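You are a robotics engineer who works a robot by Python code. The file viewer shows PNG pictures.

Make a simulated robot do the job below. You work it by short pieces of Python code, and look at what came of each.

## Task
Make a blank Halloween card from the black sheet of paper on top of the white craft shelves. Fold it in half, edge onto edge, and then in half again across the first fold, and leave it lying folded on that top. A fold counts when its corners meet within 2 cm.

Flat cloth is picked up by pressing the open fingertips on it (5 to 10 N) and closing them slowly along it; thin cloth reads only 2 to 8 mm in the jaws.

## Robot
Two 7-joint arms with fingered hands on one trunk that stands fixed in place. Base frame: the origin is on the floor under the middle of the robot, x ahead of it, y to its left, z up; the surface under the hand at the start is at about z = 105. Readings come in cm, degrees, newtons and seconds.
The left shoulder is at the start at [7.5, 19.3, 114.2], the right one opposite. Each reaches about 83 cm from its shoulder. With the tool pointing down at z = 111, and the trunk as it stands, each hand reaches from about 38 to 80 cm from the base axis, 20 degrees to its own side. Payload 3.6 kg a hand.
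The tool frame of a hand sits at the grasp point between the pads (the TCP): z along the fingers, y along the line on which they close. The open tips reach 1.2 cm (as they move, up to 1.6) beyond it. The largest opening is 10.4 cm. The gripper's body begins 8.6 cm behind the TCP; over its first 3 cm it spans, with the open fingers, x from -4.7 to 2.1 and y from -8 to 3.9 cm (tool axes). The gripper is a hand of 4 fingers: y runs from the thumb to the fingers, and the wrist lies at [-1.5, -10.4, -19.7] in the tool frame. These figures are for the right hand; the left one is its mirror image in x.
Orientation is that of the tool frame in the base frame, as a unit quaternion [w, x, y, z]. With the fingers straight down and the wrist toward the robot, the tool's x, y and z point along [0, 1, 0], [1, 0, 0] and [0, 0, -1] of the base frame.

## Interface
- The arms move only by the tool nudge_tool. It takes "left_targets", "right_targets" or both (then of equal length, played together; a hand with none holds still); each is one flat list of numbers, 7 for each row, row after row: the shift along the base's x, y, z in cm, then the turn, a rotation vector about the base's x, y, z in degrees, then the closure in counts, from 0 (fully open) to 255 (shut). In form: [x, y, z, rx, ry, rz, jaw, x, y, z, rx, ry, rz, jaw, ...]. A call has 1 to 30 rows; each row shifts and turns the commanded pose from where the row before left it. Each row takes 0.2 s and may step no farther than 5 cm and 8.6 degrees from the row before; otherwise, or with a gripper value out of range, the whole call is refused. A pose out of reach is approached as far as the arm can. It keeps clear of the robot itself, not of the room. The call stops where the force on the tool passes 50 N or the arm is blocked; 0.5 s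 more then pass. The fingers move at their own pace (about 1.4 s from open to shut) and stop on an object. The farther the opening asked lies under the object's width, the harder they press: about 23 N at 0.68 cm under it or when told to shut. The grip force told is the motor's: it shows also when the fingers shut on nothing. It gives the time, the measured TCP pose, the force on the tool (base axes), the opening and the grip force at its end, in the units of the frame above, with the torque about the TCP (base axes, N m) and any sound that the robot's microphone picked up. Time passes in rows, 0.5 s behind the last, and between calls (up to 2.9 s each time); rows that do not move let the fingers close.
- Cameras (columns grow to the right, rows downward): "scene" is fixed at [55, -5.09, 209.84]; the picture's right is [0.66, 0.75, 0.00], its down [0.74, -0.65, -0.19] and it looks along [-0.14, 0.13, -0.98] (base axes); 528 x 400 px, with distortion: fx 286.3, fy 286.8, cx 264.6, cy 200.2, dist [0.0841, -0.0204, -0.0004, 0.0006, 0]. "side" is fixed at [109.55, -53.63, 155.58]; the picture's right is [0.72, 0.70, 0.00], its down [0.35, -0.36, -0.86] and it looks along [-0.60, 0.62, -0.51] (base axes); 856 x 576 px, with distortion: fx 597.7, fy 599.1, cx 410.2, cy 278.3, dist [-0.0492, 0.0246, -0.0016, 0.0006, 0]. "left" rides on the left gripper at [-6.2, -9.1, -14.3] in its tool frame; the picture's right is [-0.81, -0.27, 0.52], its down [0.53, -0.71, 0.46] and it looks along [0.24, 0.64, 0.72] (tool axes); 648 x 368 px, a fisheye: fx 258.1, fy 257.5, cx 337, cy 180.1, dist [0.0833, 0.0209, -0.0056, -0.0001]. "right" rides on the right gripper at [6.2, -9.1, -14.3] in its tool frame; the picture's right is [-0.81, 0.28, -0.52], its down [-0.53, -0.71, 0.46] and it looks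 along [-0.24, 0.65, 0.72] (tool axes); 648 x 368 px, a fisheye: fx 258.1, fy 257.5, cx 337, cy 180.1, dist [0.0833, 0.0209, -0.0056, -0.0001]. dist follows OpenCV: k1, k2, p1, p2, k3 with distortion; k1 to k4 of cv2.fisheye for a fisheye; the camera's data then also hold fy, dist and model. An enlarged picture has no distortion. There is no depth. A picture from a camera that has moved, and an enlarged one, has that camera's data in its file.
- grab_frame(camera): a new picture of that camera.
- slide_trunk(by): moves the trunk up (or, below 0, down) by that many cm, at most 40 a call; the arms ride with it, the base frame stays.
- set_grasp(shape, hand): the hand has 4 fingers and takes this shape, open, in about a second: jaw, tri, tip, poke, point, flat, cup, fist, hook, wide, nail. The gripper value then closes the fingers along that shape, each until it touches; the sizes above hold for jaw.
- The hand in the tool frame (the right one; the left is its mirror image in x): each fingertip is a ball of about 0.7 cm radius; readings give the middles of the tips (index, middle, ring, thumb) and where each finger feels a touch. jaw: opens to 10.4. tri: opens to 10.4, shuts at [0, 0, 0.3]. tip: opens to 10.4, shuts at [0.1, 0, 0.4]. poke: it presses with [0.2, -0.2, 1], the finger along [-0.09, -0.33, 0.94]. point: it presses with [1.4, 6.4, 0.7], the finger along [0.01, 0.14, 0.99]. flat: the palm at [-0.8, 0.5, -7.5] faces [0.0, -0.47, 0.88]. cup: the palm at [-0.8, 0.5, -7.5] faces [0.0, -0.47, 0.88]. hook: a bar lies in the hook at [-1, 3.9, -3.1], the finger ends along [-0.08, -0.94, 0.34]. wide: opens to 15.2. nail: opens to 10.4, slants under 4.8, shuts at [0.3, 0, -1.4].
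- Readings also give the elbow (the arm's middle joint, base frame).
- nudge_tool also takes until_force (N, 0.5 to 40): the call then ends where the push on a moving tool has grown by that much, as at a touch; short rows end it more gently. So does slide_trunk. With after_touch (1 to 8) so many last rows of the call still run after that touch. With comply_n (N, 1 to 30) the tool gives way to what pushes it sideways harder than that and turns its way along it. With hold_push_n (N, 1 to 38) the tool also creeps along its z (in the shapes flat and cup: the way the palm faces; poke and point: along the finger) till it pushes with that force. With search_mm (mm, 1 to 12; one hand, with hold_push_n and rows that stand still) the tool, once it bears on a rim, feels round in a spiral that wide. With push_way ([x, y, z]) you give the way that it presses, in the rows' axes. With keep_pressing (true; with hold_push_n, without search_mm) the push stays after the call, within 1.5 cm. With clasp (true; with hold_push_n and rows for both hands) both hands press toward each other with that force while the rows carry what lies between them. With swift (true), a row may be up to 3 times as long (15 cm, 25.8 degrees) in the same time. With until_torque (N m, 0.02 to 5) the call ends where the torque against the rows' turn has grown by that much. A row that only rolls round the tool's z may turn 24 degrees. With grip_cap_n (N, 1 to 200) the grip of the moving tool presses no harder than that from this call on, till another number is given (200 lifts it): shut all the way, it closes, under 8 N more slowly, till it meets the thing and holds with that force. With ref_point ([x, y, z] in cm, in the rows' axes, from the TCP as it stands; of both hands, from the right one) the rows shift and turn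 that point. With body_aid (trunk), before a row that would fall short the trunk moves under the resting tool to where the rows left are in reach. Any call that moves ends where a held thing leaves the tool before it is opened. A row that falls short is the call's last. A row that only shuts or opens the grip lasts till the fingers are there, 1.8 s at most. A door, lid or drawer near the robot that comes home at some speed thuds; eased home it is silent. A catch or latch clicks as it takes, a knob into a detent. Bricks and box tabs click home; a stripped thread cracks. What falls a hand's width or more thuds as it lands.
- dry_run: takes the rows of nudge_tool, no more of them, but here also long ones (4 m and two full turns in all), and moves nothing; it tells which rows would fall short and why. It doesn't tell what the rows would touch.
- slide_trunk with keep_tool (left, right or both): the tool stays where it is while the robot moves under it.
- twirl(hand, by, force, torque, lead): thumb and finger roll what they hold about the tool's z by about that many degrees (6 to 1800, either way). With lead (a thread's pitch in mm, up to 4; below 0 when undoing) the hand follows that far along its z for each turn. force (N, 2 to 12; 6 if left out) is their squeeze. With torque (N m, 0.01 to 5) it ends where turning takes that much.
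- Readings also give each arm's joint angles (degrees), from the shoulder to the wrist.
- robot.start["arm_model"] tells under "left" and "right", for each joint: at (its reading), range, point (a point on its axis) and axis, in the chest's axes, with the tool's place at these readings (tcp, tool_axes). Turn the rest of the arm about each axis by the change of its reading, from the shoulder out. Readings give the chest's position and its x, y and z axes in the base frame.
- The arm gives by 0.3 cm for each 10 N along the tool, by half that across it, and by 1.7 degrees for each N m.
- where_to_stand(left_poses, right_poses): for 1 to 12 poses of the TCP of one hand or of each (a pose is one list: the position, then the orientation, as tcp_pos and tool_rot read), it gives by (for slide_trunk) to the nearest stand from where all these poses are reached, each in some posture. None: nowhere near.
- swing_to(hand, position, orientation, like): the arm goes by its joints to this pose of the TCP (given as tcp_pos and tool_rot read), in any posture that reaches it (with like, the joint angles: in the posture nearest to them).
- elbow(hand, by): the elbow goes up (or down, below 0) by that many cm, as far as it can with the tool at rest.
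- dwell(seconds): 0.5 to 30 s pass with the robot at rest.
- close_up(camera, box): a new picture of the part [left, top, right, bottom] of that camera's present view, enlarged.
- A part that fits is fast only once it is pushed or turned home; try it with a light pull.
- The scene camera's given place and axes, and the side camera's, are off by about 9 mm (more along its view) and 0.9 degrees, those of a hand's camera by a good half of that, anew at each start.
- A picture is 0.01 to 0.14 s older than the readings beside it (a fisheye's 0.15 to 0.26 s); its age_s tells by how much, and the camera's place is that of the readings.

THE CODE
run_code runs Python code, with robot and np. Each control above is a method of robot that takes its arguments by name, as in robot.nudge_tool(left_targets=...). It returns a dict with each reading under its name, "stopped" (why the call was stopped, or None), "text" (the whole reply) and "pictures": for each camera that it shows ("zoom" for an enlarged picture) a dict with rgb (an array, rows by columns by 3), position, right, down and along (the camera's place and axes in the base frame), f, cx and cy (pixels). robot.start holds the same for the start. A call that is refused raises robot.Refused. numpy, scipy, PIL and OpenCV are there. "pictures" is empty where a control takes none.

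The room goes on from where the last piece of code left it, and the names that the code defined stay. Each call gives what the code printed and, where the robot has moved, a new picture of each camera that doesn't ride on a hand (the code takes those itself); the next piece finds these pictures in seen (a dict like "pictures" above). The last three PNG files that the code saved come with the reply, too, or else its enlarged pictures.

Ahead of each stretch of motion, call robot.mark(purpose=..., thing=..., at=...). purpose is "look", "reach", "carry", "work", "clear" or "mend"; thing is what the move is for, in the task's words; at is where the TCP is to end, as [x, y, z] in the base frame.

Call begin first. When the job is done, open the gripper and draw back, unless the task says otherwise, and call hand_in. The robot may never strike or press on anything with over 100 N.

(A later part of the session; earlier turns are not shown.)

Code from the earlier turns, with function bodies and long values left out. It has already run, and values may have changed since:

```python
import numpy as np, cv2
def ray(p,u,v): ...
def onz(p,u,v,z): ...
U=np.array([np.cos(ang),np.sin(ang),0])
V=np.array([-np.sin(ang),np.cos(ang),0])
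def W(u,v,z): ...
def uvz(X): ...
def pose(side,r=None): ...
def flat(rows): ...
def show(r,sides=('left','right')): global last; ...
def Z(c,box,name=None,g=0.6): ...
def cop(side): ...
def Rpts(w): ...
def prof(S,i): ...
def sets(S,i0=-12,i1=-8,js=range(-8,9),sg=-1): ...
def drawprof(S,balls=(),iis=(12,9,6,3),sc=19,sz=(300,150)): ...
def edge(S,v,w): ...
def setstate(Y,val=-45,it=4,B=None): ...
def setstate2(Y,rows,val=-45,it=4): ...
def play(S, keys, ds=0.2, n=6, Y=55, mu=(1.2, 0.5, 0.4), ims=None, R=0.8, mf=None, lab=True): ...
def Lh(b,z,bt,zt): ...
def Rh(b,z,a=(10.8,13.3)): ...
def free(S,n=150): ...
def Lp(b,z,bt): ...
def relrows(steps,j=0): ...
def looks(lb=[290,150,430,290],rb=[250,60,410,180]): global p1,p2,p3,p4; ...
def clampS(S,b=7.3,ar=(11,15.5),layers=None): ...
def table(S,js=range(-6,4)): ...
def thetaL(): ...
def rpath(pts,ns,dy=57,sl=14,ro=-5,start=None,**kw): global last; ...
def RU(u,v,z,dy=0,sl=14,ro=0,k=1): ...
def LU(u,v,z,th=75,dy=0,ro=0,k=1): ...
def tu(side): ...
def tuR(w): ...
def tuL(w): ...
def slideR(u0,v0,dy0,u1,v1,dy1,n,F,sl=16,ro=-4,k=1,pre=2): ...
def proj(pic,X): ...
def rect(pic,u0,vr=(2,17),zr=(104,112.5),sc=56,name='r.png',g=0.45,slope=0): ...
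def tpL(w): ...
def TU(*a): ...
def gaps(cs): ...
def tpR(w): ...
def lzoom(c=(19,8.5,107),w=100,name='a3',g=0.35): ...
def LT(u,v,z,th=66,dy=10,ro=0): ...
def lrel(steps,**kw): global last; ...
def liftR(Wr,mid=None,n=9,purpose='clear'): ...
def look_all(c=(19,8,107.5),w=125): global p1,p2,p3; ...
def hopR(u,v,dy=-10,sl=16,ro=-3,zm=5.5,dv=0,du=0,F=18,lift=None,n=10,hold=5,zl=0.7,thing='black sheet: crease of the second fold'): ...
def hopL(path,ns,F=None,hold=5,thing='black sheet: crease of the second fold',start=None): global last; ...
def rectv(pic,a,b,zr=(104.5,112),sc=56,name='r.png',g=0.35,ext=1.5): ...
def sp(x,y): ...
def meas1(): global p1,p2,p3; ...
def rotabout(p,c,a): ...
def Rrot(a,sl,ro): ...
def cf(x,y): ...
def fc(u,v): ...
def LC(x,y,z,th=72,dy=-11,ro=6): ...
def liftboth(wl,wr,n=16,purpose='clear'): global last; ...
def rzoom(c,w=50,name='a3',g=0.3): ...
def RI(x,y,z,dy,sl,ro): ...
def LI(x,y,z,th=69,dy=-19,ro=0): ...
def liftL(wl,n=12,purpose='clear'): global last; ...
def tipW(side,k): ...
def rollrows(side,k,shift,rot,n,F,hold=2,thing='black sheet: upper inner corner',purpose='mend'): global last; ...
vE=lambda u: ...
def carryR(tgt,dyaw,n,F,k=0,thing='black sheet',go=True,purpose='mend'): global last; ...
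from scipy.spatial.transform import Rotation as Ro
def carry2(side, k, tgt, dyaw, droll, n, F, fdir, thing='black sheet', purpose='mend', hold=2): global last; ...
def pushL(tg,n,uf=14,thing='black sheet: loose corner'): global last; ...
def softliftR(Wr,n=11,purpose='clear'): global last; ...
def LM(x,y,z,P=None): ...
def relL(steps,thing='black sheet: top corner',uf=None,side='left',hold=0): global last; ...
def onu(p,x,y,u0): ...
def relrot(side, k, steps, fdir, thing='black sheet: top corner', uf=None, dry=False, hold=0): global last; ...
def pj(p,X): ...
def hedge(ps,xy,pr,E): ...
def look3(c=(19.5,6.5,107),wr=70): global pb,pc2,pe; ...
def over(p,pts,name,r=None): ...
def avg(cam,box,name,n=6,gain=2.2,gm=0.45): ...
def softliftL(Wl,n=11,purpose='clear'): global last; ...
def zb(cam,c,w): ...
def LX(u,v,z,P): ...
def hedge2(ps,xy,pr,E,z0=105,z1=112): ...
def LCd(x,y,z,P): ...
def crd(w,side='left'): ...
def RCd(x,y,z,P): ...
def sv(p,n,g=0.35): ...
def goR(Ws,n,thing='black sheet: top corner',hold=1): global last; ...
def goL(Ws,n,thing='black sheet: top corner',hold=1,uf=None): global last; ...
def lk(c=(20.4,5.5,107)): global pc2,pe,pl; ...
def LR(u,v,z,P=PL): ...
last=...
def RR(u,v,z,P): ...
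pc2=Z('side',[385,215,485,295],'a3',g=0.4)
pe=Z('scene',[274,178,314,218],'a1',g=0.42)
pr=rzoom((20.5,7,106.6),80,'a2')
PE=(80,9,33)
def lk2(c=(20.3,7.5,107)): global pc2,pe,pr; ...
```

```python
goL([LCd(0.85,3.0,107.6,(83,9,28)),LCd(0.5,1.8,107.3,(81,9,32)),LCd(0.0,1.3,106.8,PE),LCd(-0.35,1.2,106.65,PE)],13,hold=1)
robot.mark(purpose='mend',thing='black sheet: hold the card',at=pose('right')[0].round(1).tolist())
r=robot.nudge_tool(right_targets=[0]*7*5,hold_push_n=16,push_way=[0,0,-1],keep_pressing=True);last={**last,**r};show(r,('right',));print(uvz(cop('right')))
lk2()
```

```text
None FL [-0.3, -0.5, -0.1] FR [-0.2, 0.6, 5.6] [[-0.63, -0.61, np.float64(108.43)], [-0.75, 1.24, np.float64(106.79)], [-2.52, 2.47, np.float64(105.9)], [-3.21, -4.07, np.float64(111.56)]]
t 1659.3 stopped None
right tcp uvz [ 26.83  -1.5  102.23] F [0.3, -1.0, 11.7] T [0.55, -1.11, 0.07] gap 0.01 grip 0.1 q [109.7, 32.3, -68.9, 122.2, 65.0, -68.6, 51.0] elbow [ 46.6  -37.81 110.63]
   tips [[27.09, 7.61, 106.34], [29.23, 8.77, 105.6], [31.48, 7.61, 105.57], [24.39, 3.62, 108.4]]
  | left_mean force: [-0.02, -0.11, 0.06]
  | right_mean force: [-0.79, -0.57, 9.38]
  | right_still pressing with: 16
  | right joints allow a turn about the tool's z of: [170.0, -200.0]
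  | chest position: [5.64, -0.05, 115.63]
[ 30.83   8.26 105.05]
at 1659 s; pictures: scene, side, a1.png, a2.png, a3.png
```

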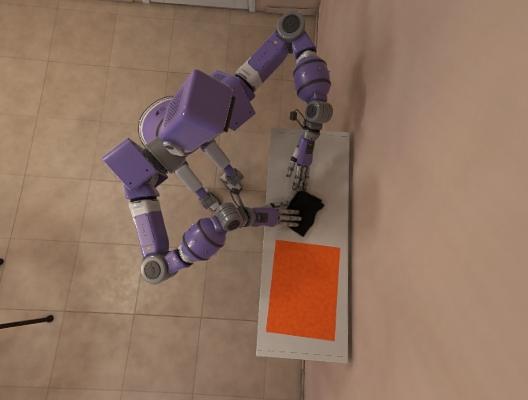

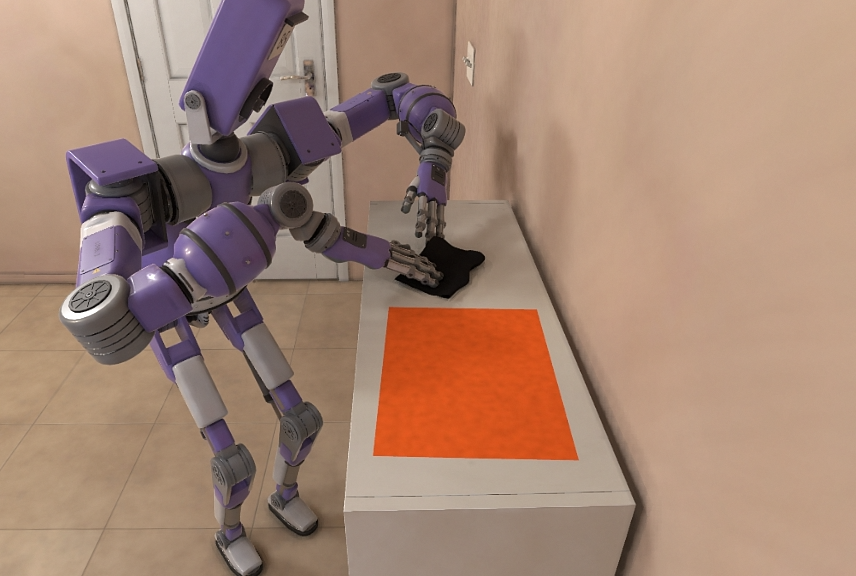

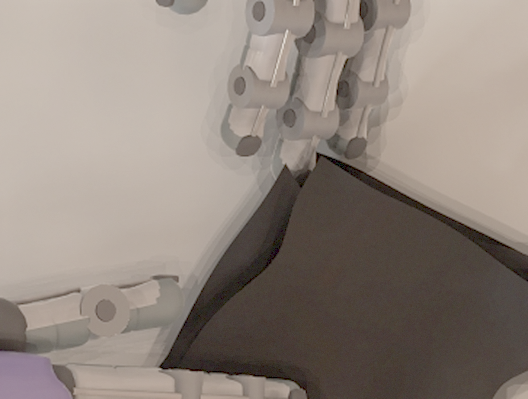

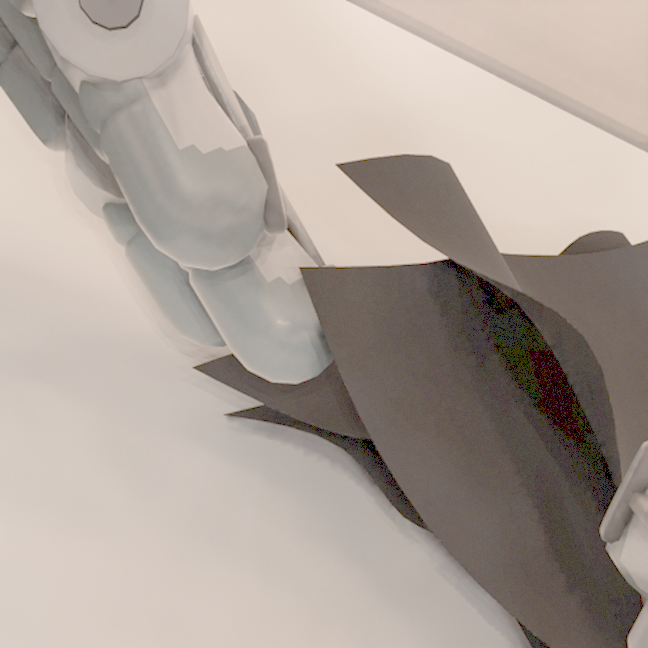

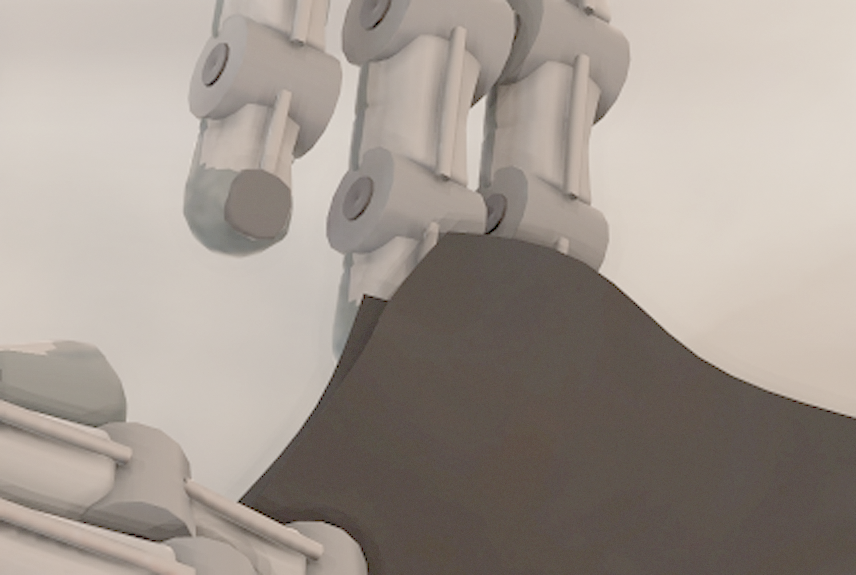

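```python
goL([LCd(-1.9,1.7,106.8,(80,10,38)),LCd(-2.6,2.0,106.9,(80,12,42))],6,hold=2)
lk2((20.0,8.5,106.8))
print(tu('left'))
```

```text
None FL [0.4, 0.0, 0.5] FR [0.9, 1.6, 16.6] [[-2.78, 0.37, np.float64(108.84)], [-2.92, 1.95, np.float64(106.94)], [-4.7, 2.94, np.float64(105.82)], [-5.33, -2.71, np.float64(112.37)]]
[[16.9, 8.1, 108.8], [17.4, 9.6, 106.9], [16.2, 11.2, 105.8], [13.4, 6.2, 112.4]]
at 1662 s; pictures: scene, side, a1.png, a2.png, a3.png
```

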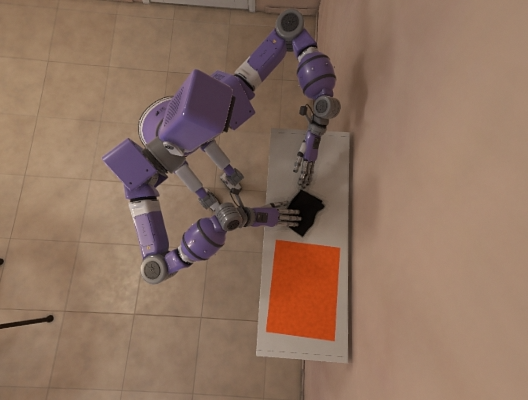

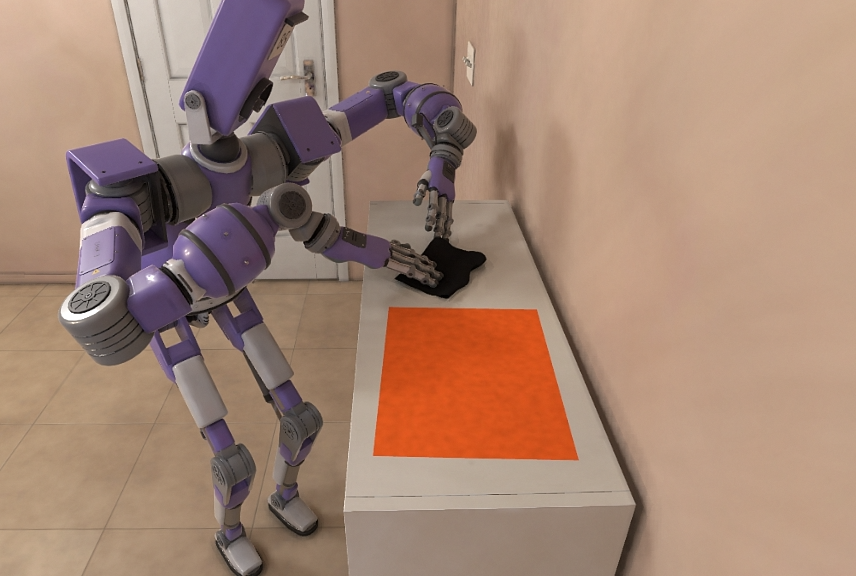

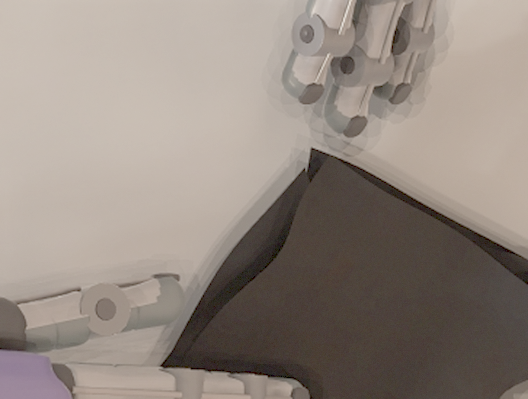

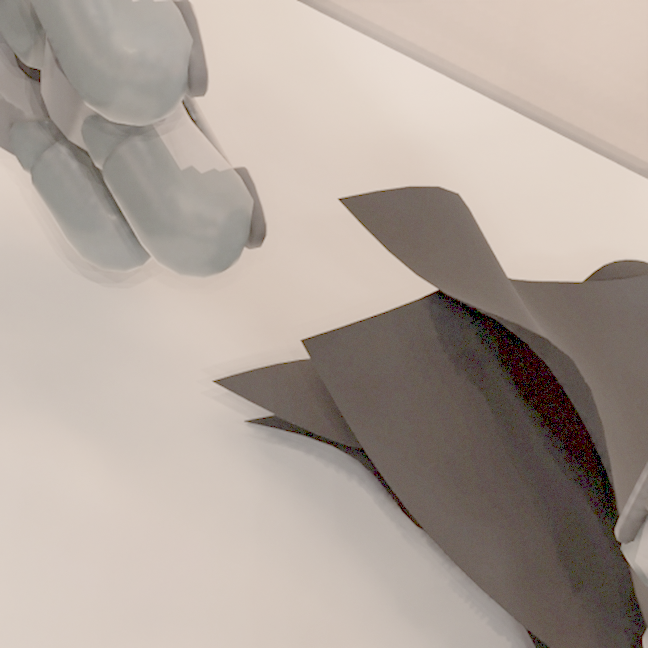

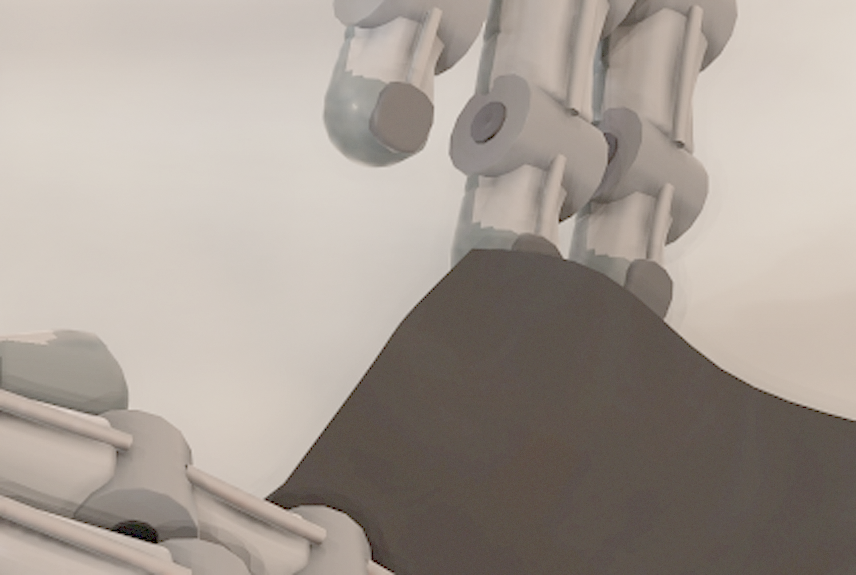

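```python
Dn=TU((pc2,472,249),(pr,339,199));print('D',Dn,TU((pe,327,155),(pr,339,199)),'A',TU((pe,305,167),(pr,302,340)),'B',TU((pe,311,148),(pr,213,381)))
CO=np.array(Dn[0][:2]);a=uvz(onz(pe,500,265,106.8))[:2]-CO;CY=float(np.degrees(np.arctan2(-a[0],a[1])));print(CO,CY)
E=np.array([(472,249),(510,250),(560,258),(600,276),(640,300),(680,335),(720,368),(780,398),(855,421)],float)
for xy in [(345,168),(360,178),(380,190),(400,201),(425,214),(450,228),(475,246)]:
    X,e=hedge2(pe,xy,pc2,E,105,110);print('D',fc(*X[:2]),X[2],e)
for nm,X in (('A',TU((pe,305,167),(pr,302,340))[0]),('B',TU((pe,311,148),(pr,213,381))[0])): print(nm,fc(*X[:2]),X[2])
o,d=ray(pr,440,291);ts=np.linspace(15,45,900);Pn=[uvz(o+d*t) for t in ts];i=np.argmin([abs(fc(*p[:2])[1]-0.0) for p in Pn]);print('A ridge',fc(*Pn[i][:2]),Pn[i][2].round(2))
for P in [(80,12,42),(80,6,42),(84,8,30),(86,4,0),(86,2,-15)]: print(P,crd(LCd(0,0,107,P)))
```

```text
D (array([ 19.44,   8.86, 108.18]), array([0.07, 0.07])) (array([ 19.4 ,   8.82, 108.27]), array([0.02, 0.02])) A (array([ 19.51,   8.28, 106.81]), array([0.04, 0.04])) B (array([ 18.6 ,   8.6 , 105.72]), array([0.02, 0.02]))
[19.44  8.86] -28.427609812818762
D [0.04 0.64] 108.24 0.4
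D [0.1  1.22] 108.28 0.0
D [0.07 1.97] 108.04 0.3
D [-0.07  2.71] 107.52 0.2
D [-0.25  3.64] 106.9 0.4
D [-0.29  4.57] 106.7 0.6
D [-0.13  5.55] 106.9 32.4
A [ 0.34 -0.48] 106.81
B [-0.61 -0.63] 105.72
A ridge [1.62 0.01] 108.09
(80, 12, 42) [[-0.02, -1.56, 108.95], [-0.23, 0.1, 107.0], [-2.2, 0.83, 105.99], [-2.34, -4.8, 112.55]]
(80, 6, 42) [[-0.27, -1.63, 108.89], [-0.23, 0.1, 107.0], [-2.08, 1.01, 105.9], [-3.06, -4.78, 112.23]]
(84, 8, 30) [[-0.01, -1.87, 108.62], [-0.23, 0.1, 107.0], [-2.21, 1.16, 106.35], [-2.29, -5.46, 111.9]]
(86, 4, 0) [[0.1, -2.39, 107.52], [-0.23, 0.1, 107.0], [-2.15, 1.37, 107.41], [-1.81, -7.01, 109.47]]
(86, 2, -15) [[0.04, -2.45, 106.9], [-0.23, 0.1, 107.0], [-2.02, 1.28, 107.93], [-1.84, -7.36, 108.0]]
at 1662 s; pictures: none, as the robot has not moved
```

```python
PE=(76,12,42)
print(crd(LCd(0,2.0,106.6,PE)))
goL([LCd(-1.0,1.95,106.68,PE),LCd(0.1,2.0,106.62,PE),LCd(0.95,2.2,106.62,PE)],11,hold=2)
lk2((20.8,9.8,107.3))
```

```text
[[-0.02, 0.38, 108.49], [-0.23, 2.1, 106.6], [-2.2, 2.78, 105.54], [-2.32, -3.09, 111.88]]
None FL [0.1, 0.8, -0.3] FR [1.4, -0.3, 16.9] [[1.0, 0.67, np.float64(108.66)], [0.73, 2.29, np.float64(106.81)], [-1.25, 3.04, np.float64(105.64)], [-1.26, -2.84, np.float64(111.98)]]
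at 1665 s; pictures: scene, side, a1.png, a2.png, a3.png
```

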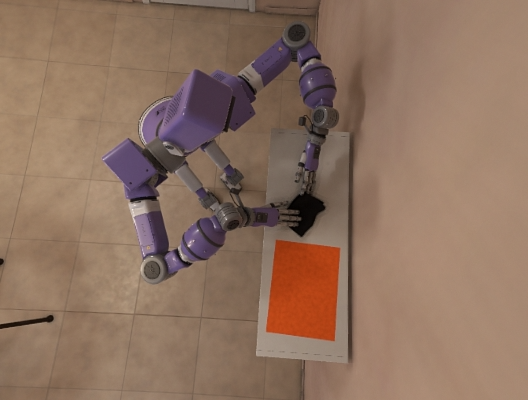

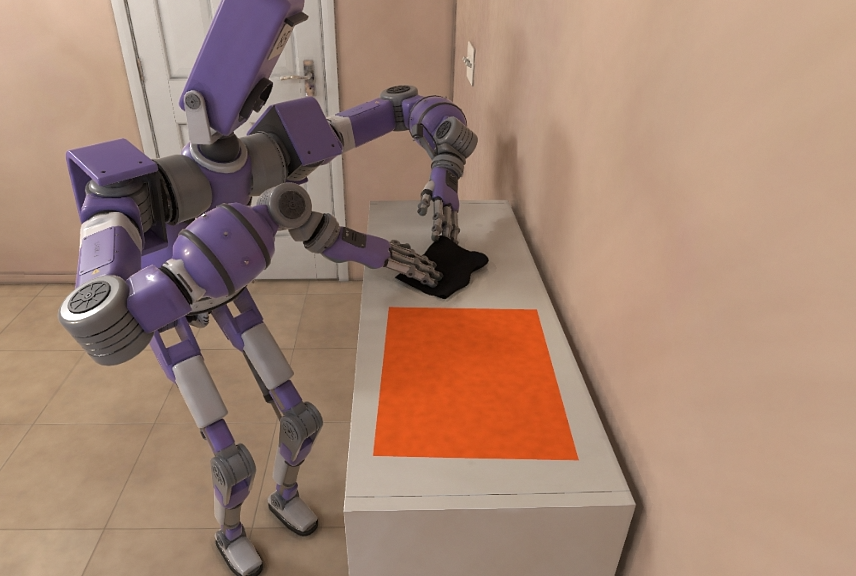

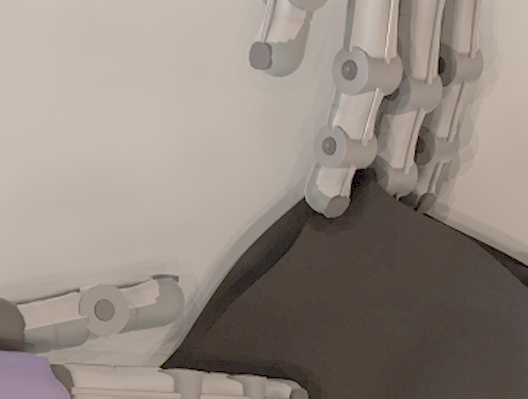

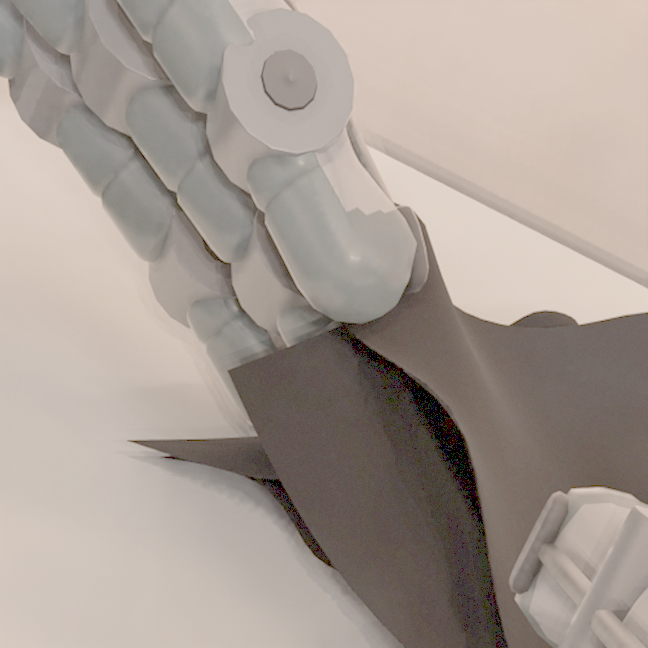

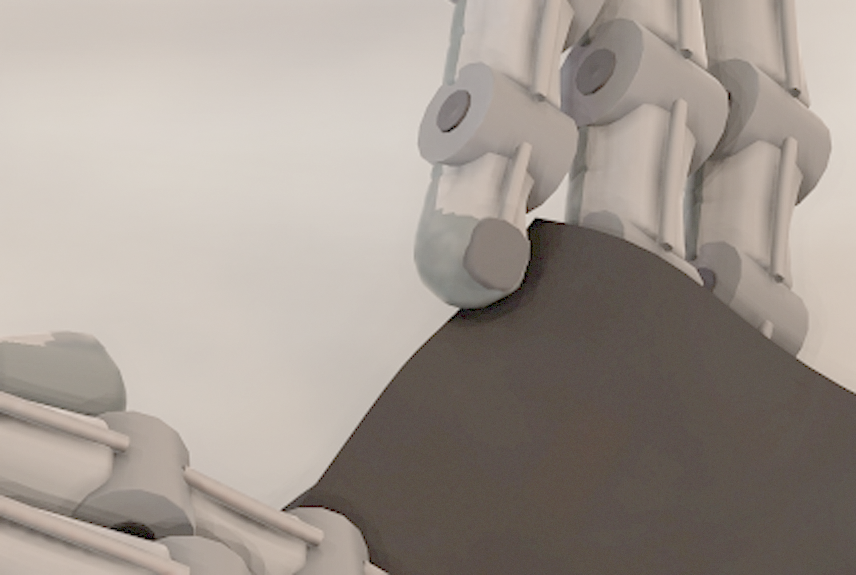

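```python
p,R=pose('right');ref=(tipW('right',1)+tipW('right',2))/2-p
robot.mark(purpose='mend',thing='black sheet: hold the card',at=p.round(1).tolist())
r=robot.nudge_tool(right_targets=flat([[0,0,0]+list(V*-0.7)+[0]]*3+[[0]*7]*3),ref_point=ref.tolist(),hold_push_n=26,push_way=[0,0,-1],keep_pressing=True);last={**last,**r};show(r,('right',));print(uvz(cop('right')))
goL([LCd(1.15,3.1,106.95,(78,11,42)),LCd(1.35,4.0,107.15,(80,9,42)),LCd(1.5,4.9,107.3,(82,7,40))],7,hold=2)
lk2((22,11,107.8))
```

```text
t 1666.5 stopped None
right tcp uvz [ 26.84  -1.36 101.77] F [-0.1, -0.9, 23.5] T [1.03, -2.14, 0.03] gap 0.01 grip 0.0 q [108.7, 32.6, -69.9, 124.2, 60.0, -68.1, 51.8] elbow [ 46.96 -37.79 110.34]
   tips [[26.89, 7.57, 106.27], [29.2, 8.61, 105.71], [31.38, 7.61, 105.58], [24.1, 3.49, 108.03]]
  | left_mean force: [0.01, -0.09, 0.25]
  | right_mean force: [-1.7, -1.72, 21.93]
  | right_still pressing with: 26
  | right joints allow a turn about the tool's z of: [170.0, -200.0]
  | chest position: [5.45, 0.04, 115.61]
[ 30.63   7.93 105.05]
None FL [-1.7, -0.2, 1.4] FR [1.4, 1.3, 27.0] [[1.37, 3.05, np.float64(109.22)], [1.26, 4.7, np.float64(107.39)], [-0.64, 5.71, np.float64(106.28)], [-1.23, -0.15, np.float64(112.61)]]
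at 1669 s; pictures: scene, side, a1.png, a2.png, a3.png
```

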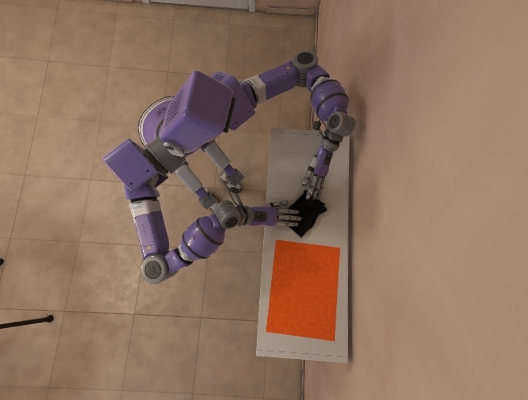

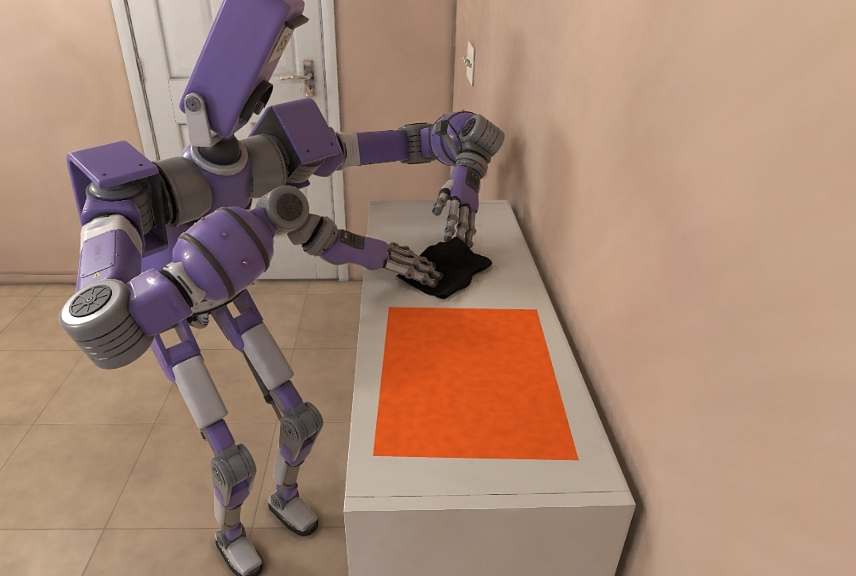

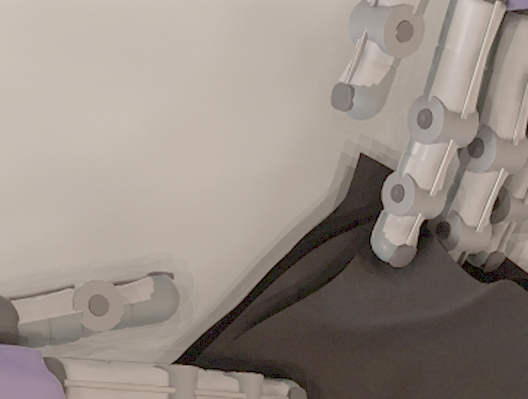

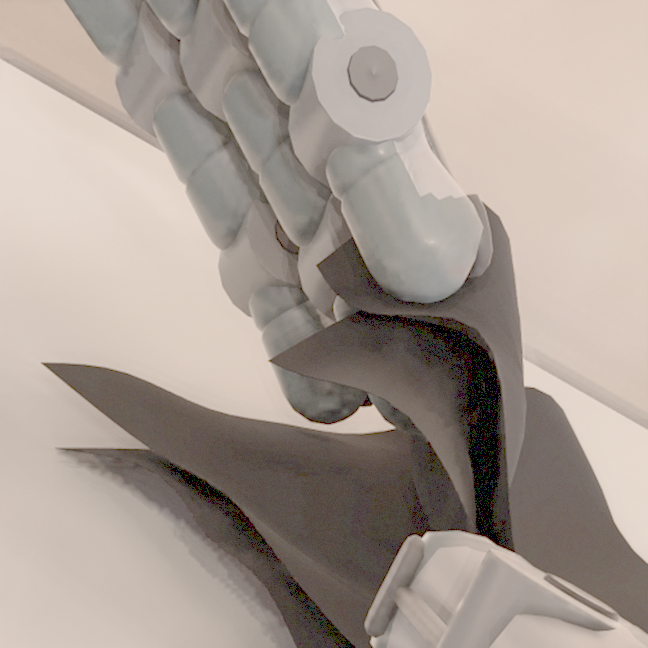

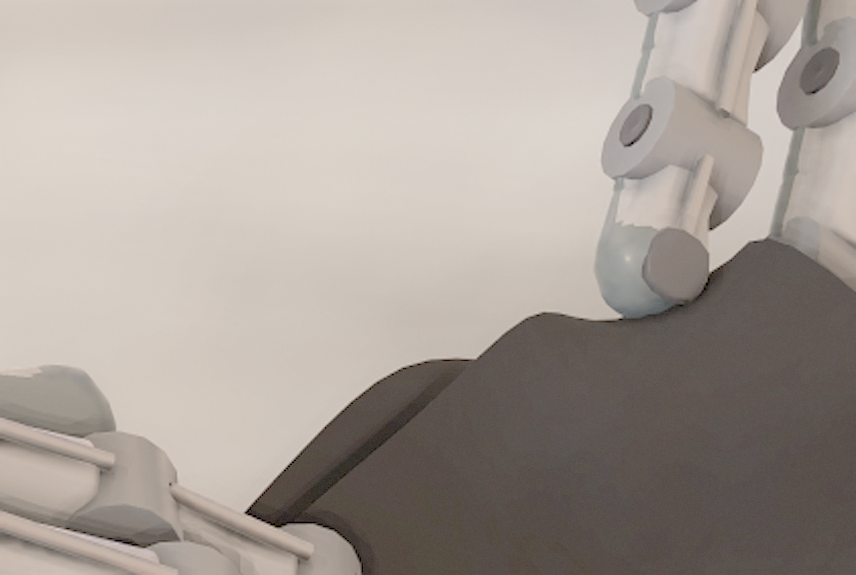

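```python
print([uvz(tipW('left',k)).round(2).tolist() for k in range(3)])
for nm,xy in dict(D=(317,264),A=(271,360)).items():
    o,d=ray(pr,*xy)
    print(nm,[uvz(o+d*((vv-uvz(o)[1])/(d@V))).round(2).tolist() for vv in (9.5,10.2,10.9,11.6)])
print('B',TU((pe,360,153),(pr,43,363)))
pw=Z('scene',[272,172,344,244],'a1',g=0.5)
pe3=avg('scene',[298,186,322,210],'a2',n=3,gain=2.6)
ps=Z('side',[410,220,510,300],'a3',g=0.42)
```

```text
[[22.09, 10.89, 109.22], [22.78, 12.39, 107.39], [21.6, 14.19, 106.28]]
D [[21.47, 9.5, 108.94], [21.45, 10.2, 108.76], [21.43, 10.9, 108.59], [21.41, 11.6, 108.41]]
A [[21.42, 9.5, 107.74], [21.4, 10.2, 107.52], [21.38, 10.9, 107.31], [21.35, 11.6, 107.1]]
B (array([ 18.83,  10.16, 106.17]), array([0.02, 0.02]))
at 1669 s; pictures: a1.png, a2.png, a3.png
```

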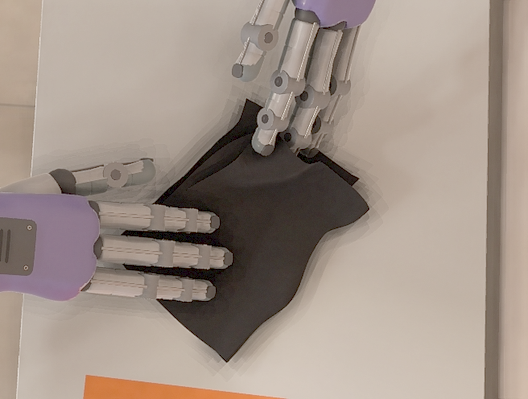

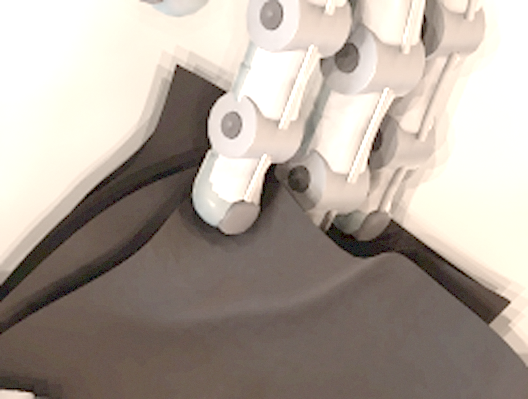

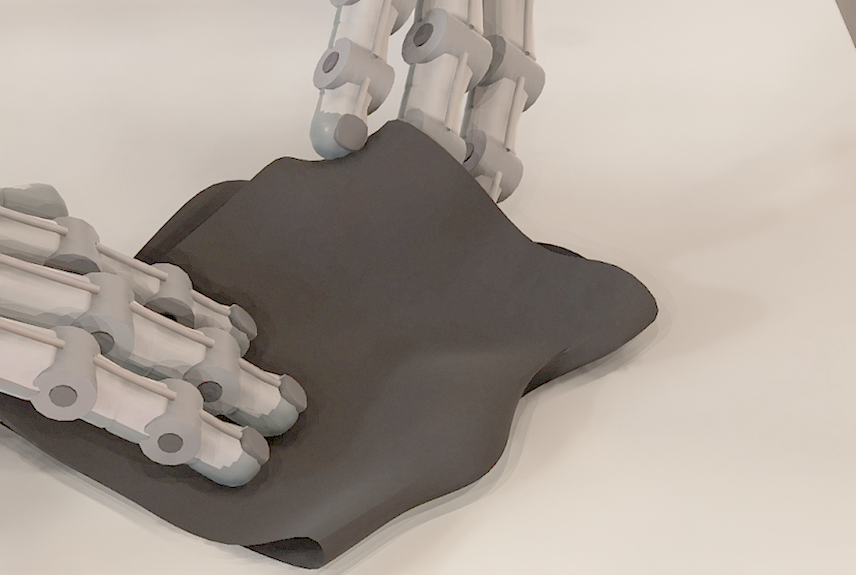

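```python
PE=(76,12,42)
goL([LCd(1.3,3.8,107.2,(80,9,42)),LCd(1.0,2.3,106.85,(78,11,42)),LCd(0.2,1.6,106.8,PE),LCd(-1.4,1.5,106.9,PE),LCd(-4.0,1.5,108.2,(78,8,30)),LU(13.5,14.5,6.0,80,8)],22,hold=1,thing='black sheet')
pw=Z('scene',[266,170,338,242],'a1',g=0.5)
pr=rzoom((20.0,8.5,106.8),80,'a2')
pl=lzoom((20.5,9,106.6),80,'a3')
```

```text
None FL [0.4, -0.5, 0.5] FR [1.3, 0.7, 25.9] [[-7.41, -0.43, np.float64(111.28)], [-7.94, 1.94, np.float64(111.06)], [-10.01, 3.17, np.float64(111.34)], [-9.08, -5.29, np.float64(112.88)]]
at 1674 s; pictures: scene, side, a1.png, a2.png, a3.png
```

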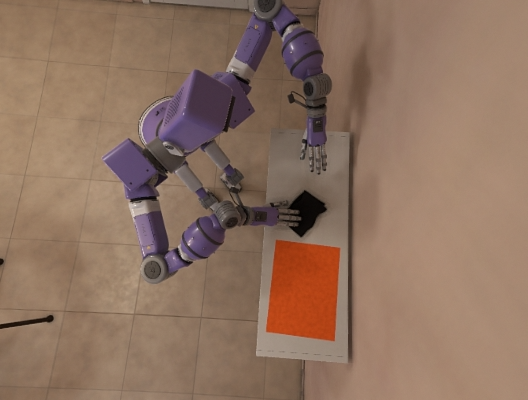

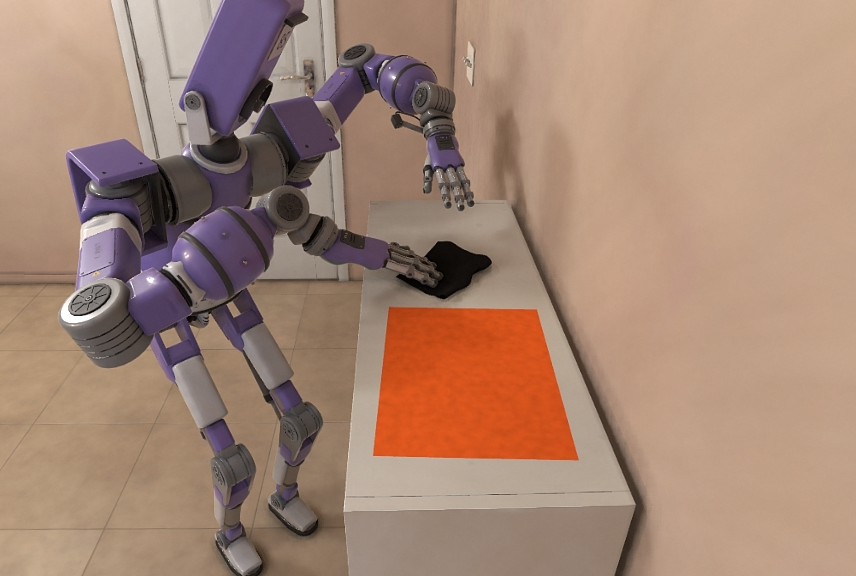

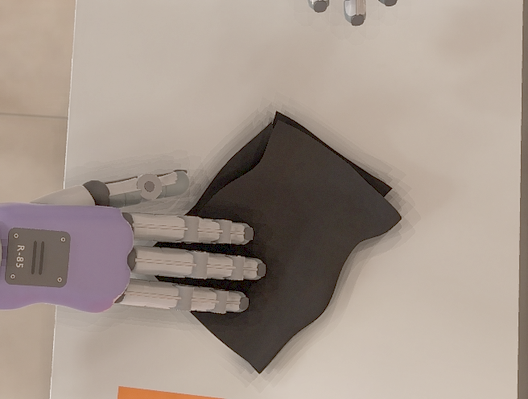

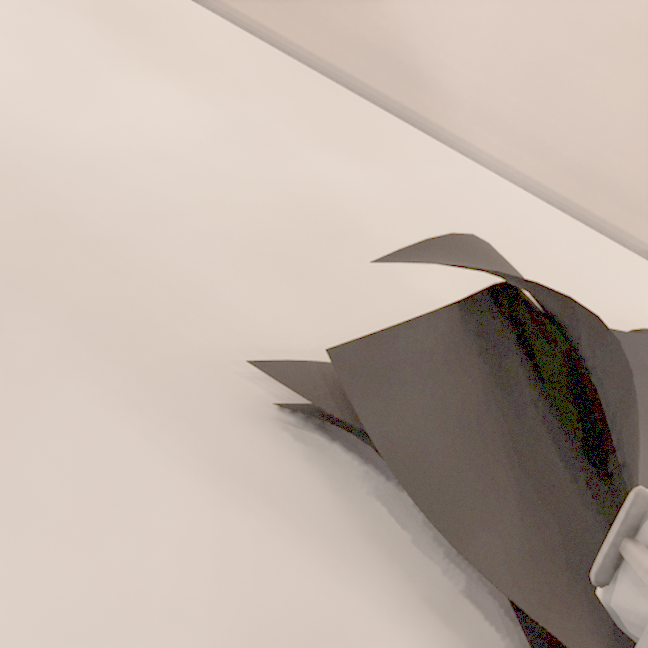

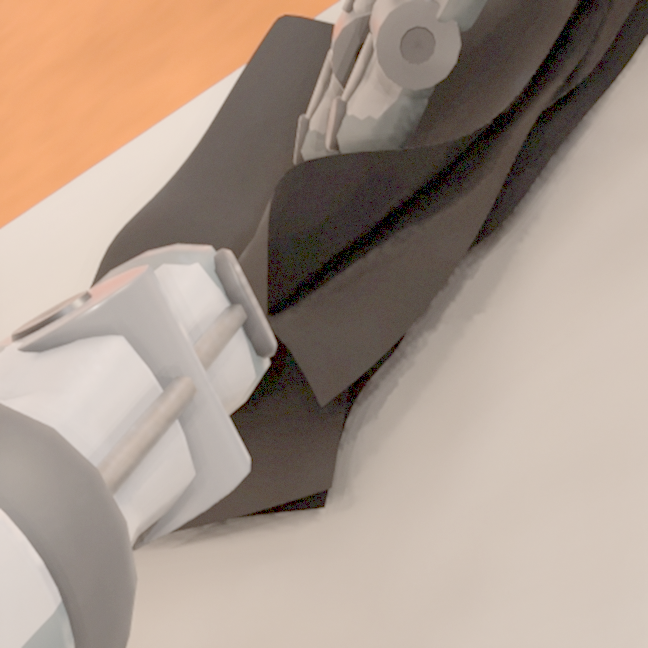

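```python
p,R=pose('right');ref=W(30.3,8.0,105.2)-p
n=16;w=np.sin(np.linspace(0.25,np.pi-0.25,n));w/=w.sum()
rows=[list((U*-1.4+V*2.3)*a)+[0,0,40*a,0] for a in w]
t=robot.dry_run(right_targets=flat(rows),ref_point=ref.tolist())['text'][:200];print(t)
if t.startswith('every'):
    robot.mark(purpose='mend',thing='black sheet: turn it back square',at=(p+ref+U*-1.4+V*2.3-Ro.from_rotvec([0,0,np.radians(40)]).apply(ref)).round(1).tolist())
    r=robot.nudge_tool(right_targets=flat([[0]*7]*3+rows+[[0]*7]),ref_point=ref.tolist(),hold_push_n=10,push_way=[0,0,-1],keep_pressing=True);last={**last,**r};show(r,('right',));print(uvz(cop('right')))
    pe=Z('scene',[274,172,314,212],'a1',g=0.42)
    pr=rzoom((20.0,5.5,106.8),70,'a2')
    pl=lzoom((20.0,7,106.6),80,'a3')
```

```text
every row is in reach
right fingertips at the last pose, as now bent (base frame): [[51.0, 13.6, 103.8], [53.2, 14.4, 102.9], [55.3, 13.1, 102.9], [48.0, 9.8, 106.0]]
t 1678.2 stopped None
right tcp uvz [ 32.35   0.73 102.61] F [-0.8, -2.0, 9.0] T [0.91, -0.44, -0.09] gap 0.01 grip 0.1 q [107.7, 25.3, -61.4, 88.2, 102.2, -74.0, -19.6] elbow [ 45.54 -34.06 109.63]
   tips [[26.64, 7.92, 106.52], [27.79, 10.07, 105.85], [29.91, 10.55, 105.68], [26.98, 3.05, 108.61]]
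  | right_still pressing with: 10
  | right joints allow a turn about the tool's z of: [190.0, -70.0]
  | chest position: [5.57, -0.12, 115.43]
[ 29.29  10.93 105.05]
at 1678 s; pictures: scene, side, a1.png, a2.png, a3.png
```

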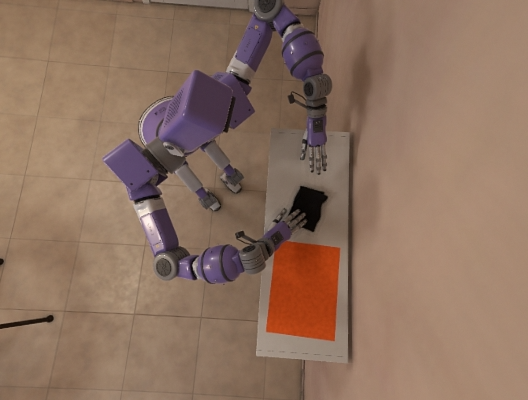

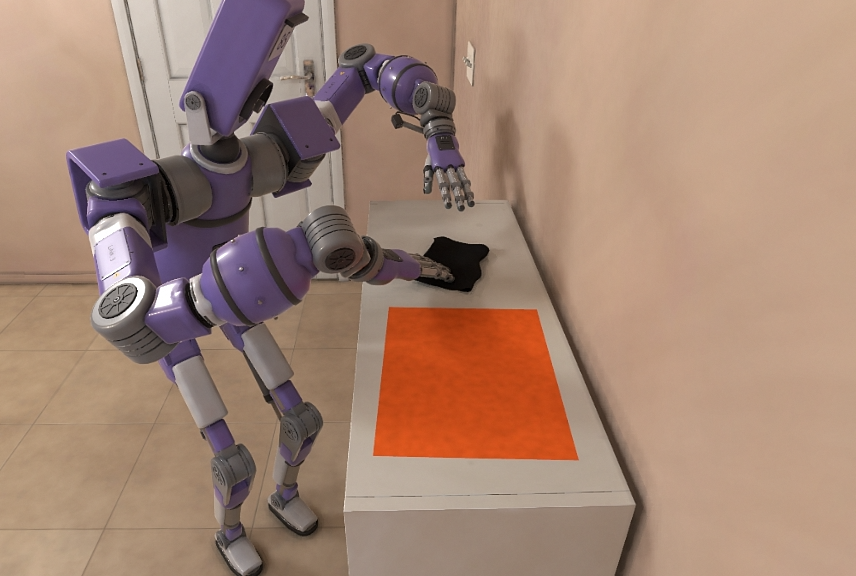

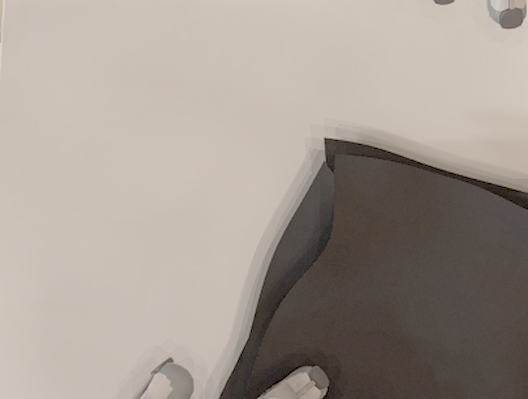

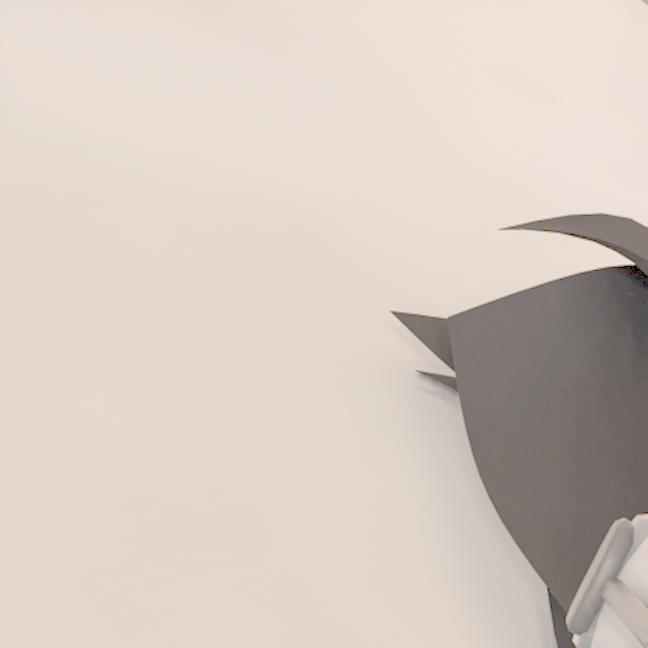

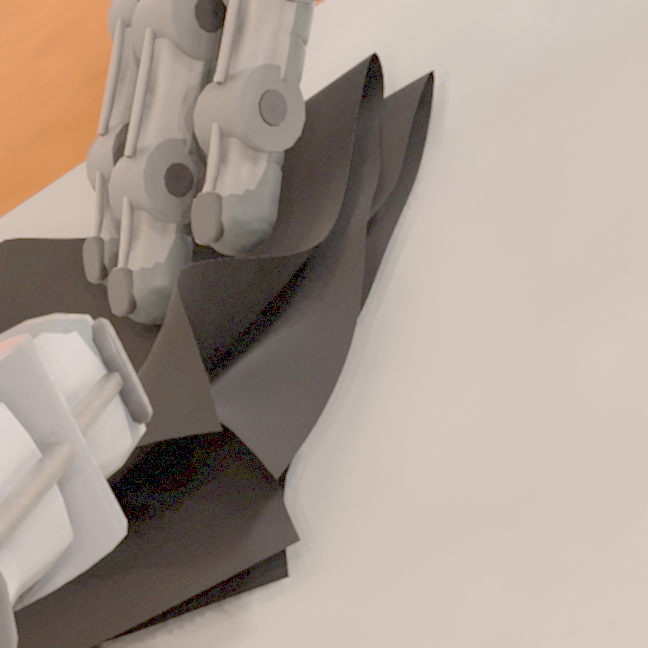

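```python
cs={'D':TU((pl,221,430),(pr,499,229)),'A':TU((pl,278,480),(pr,448,318)),'B':TU((pl,299,540),(pr,390,311)),'C':TU((pl,287,577),(pr,415,370))}
print(cs,gaps(cs));Dn=TU((pe,334,154),(pr,499,229));print(Dn)
CO=np.array(Dn[0][:2]);a=uvz(onz(pe,520,204,106.7))[:2]-CO;CY=float(np.degrees(np.arctan2(-a[0],a[1])));print(CO,CY)
for k in cs: print(k,fc(*cs[k][0][:2]),cs[k][0][2])
print('peak',TU((pl,180,270),(pe,333,232)))
pc2=Z('side',[415,225,495,280],'a3',g=0.4)
pw=Z('scene',[272,172,344,244],'a1',g=0.5)
```

```text
{'D': (array([ 18.36,   8.75, 107.29]), array([0.22, 0.22])), 'A': (array([ 18.33,   8.49, 106.12]), array([0.24, 0.24])), 'B': (array([ 17.33,   8.56, 105.62]), array([0.22, 0.22])), 'C': (array([ 17.62,   9.07, 105.  ]), array([0.21, 0.21]))} {'DA': 1.2, 'DB': 1.97, 'DC': 2.43, 'AB': 1.12, 'AC': 1.45, 'BC': 0.85}
(array([ 18.37,   8.75, 107.49]), array([0.12, 0.12]))
[18.37  8.75] -11.778672068371641
D [-0.01 -0.  ] 107.29
A [ 0.01 -0.26] 106.12
B [-0.98 -0.4 ] 105.62
C [-0.8   0.16] 105.0
peak (array([ 21.34,   8.41, 108.27]), array([0.14, 0.14]))
at 1678 s; pictures: a3.png, a1.png
```

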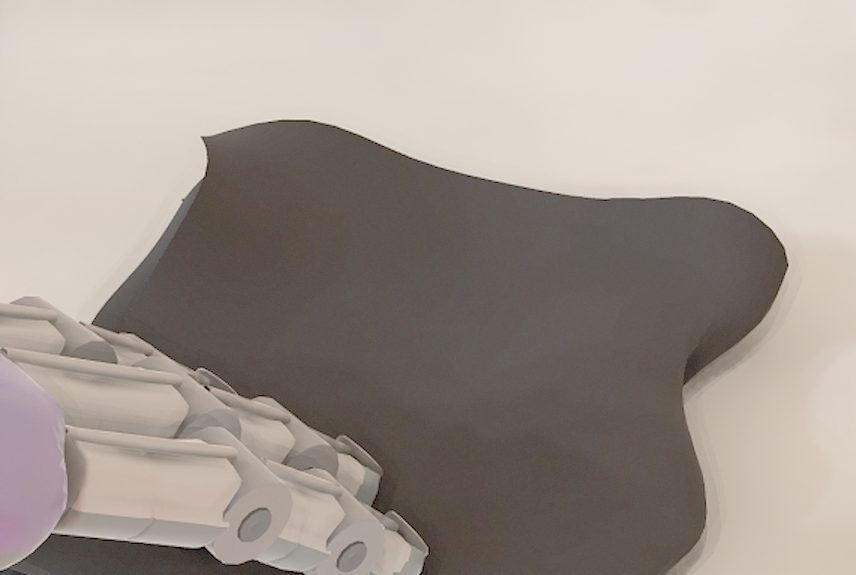

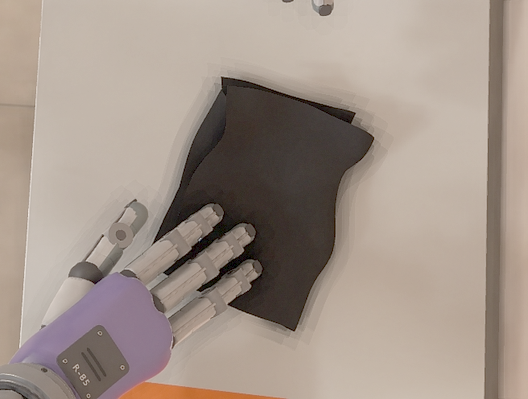

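```python
q=cf(10.0,4.8);print(q,crd(RU(q[0],q[1],0.75,-3,28,-16),'right'))
softliftR(RU(q[0],q[1]-0.5,5.5,-3,28,-16),n=12,purpose='mend')
pe=Z('scene',[284,172,324,212],'a1',g=0.42)
pr=rzoom((18.6,8.8,106.8),60,'a2')
pl=lzoom((18.6,8.8,106.6),60,'a3')
pc2=Z('side',[415,222,495,277],'a4',g=0.4)
pe=Z('scene',[284,172,324,212],'a1',g=0.42);pr=rzoom((18.6,8.8,106.8),60,'a2');pl=lzoom((18.6,8.8,106.6),60,'a3')
```

```text
[29.14 11.41] [[7.92, 3.22, 105.78], [10.0, 4.8, 105.75], [12.1, 4.63, 106.82], [5.96, -1.46, 107.4]]
every row is in reach
None [[26.9, 9.6, 110.5], [29.1, 10.7, 110.3], [31.2, 10.1, 111.4], [23.9, 5.6, 112.2]]
at 1683 s; pictures: scene, side, a1.png, a2.png, a3.png
```

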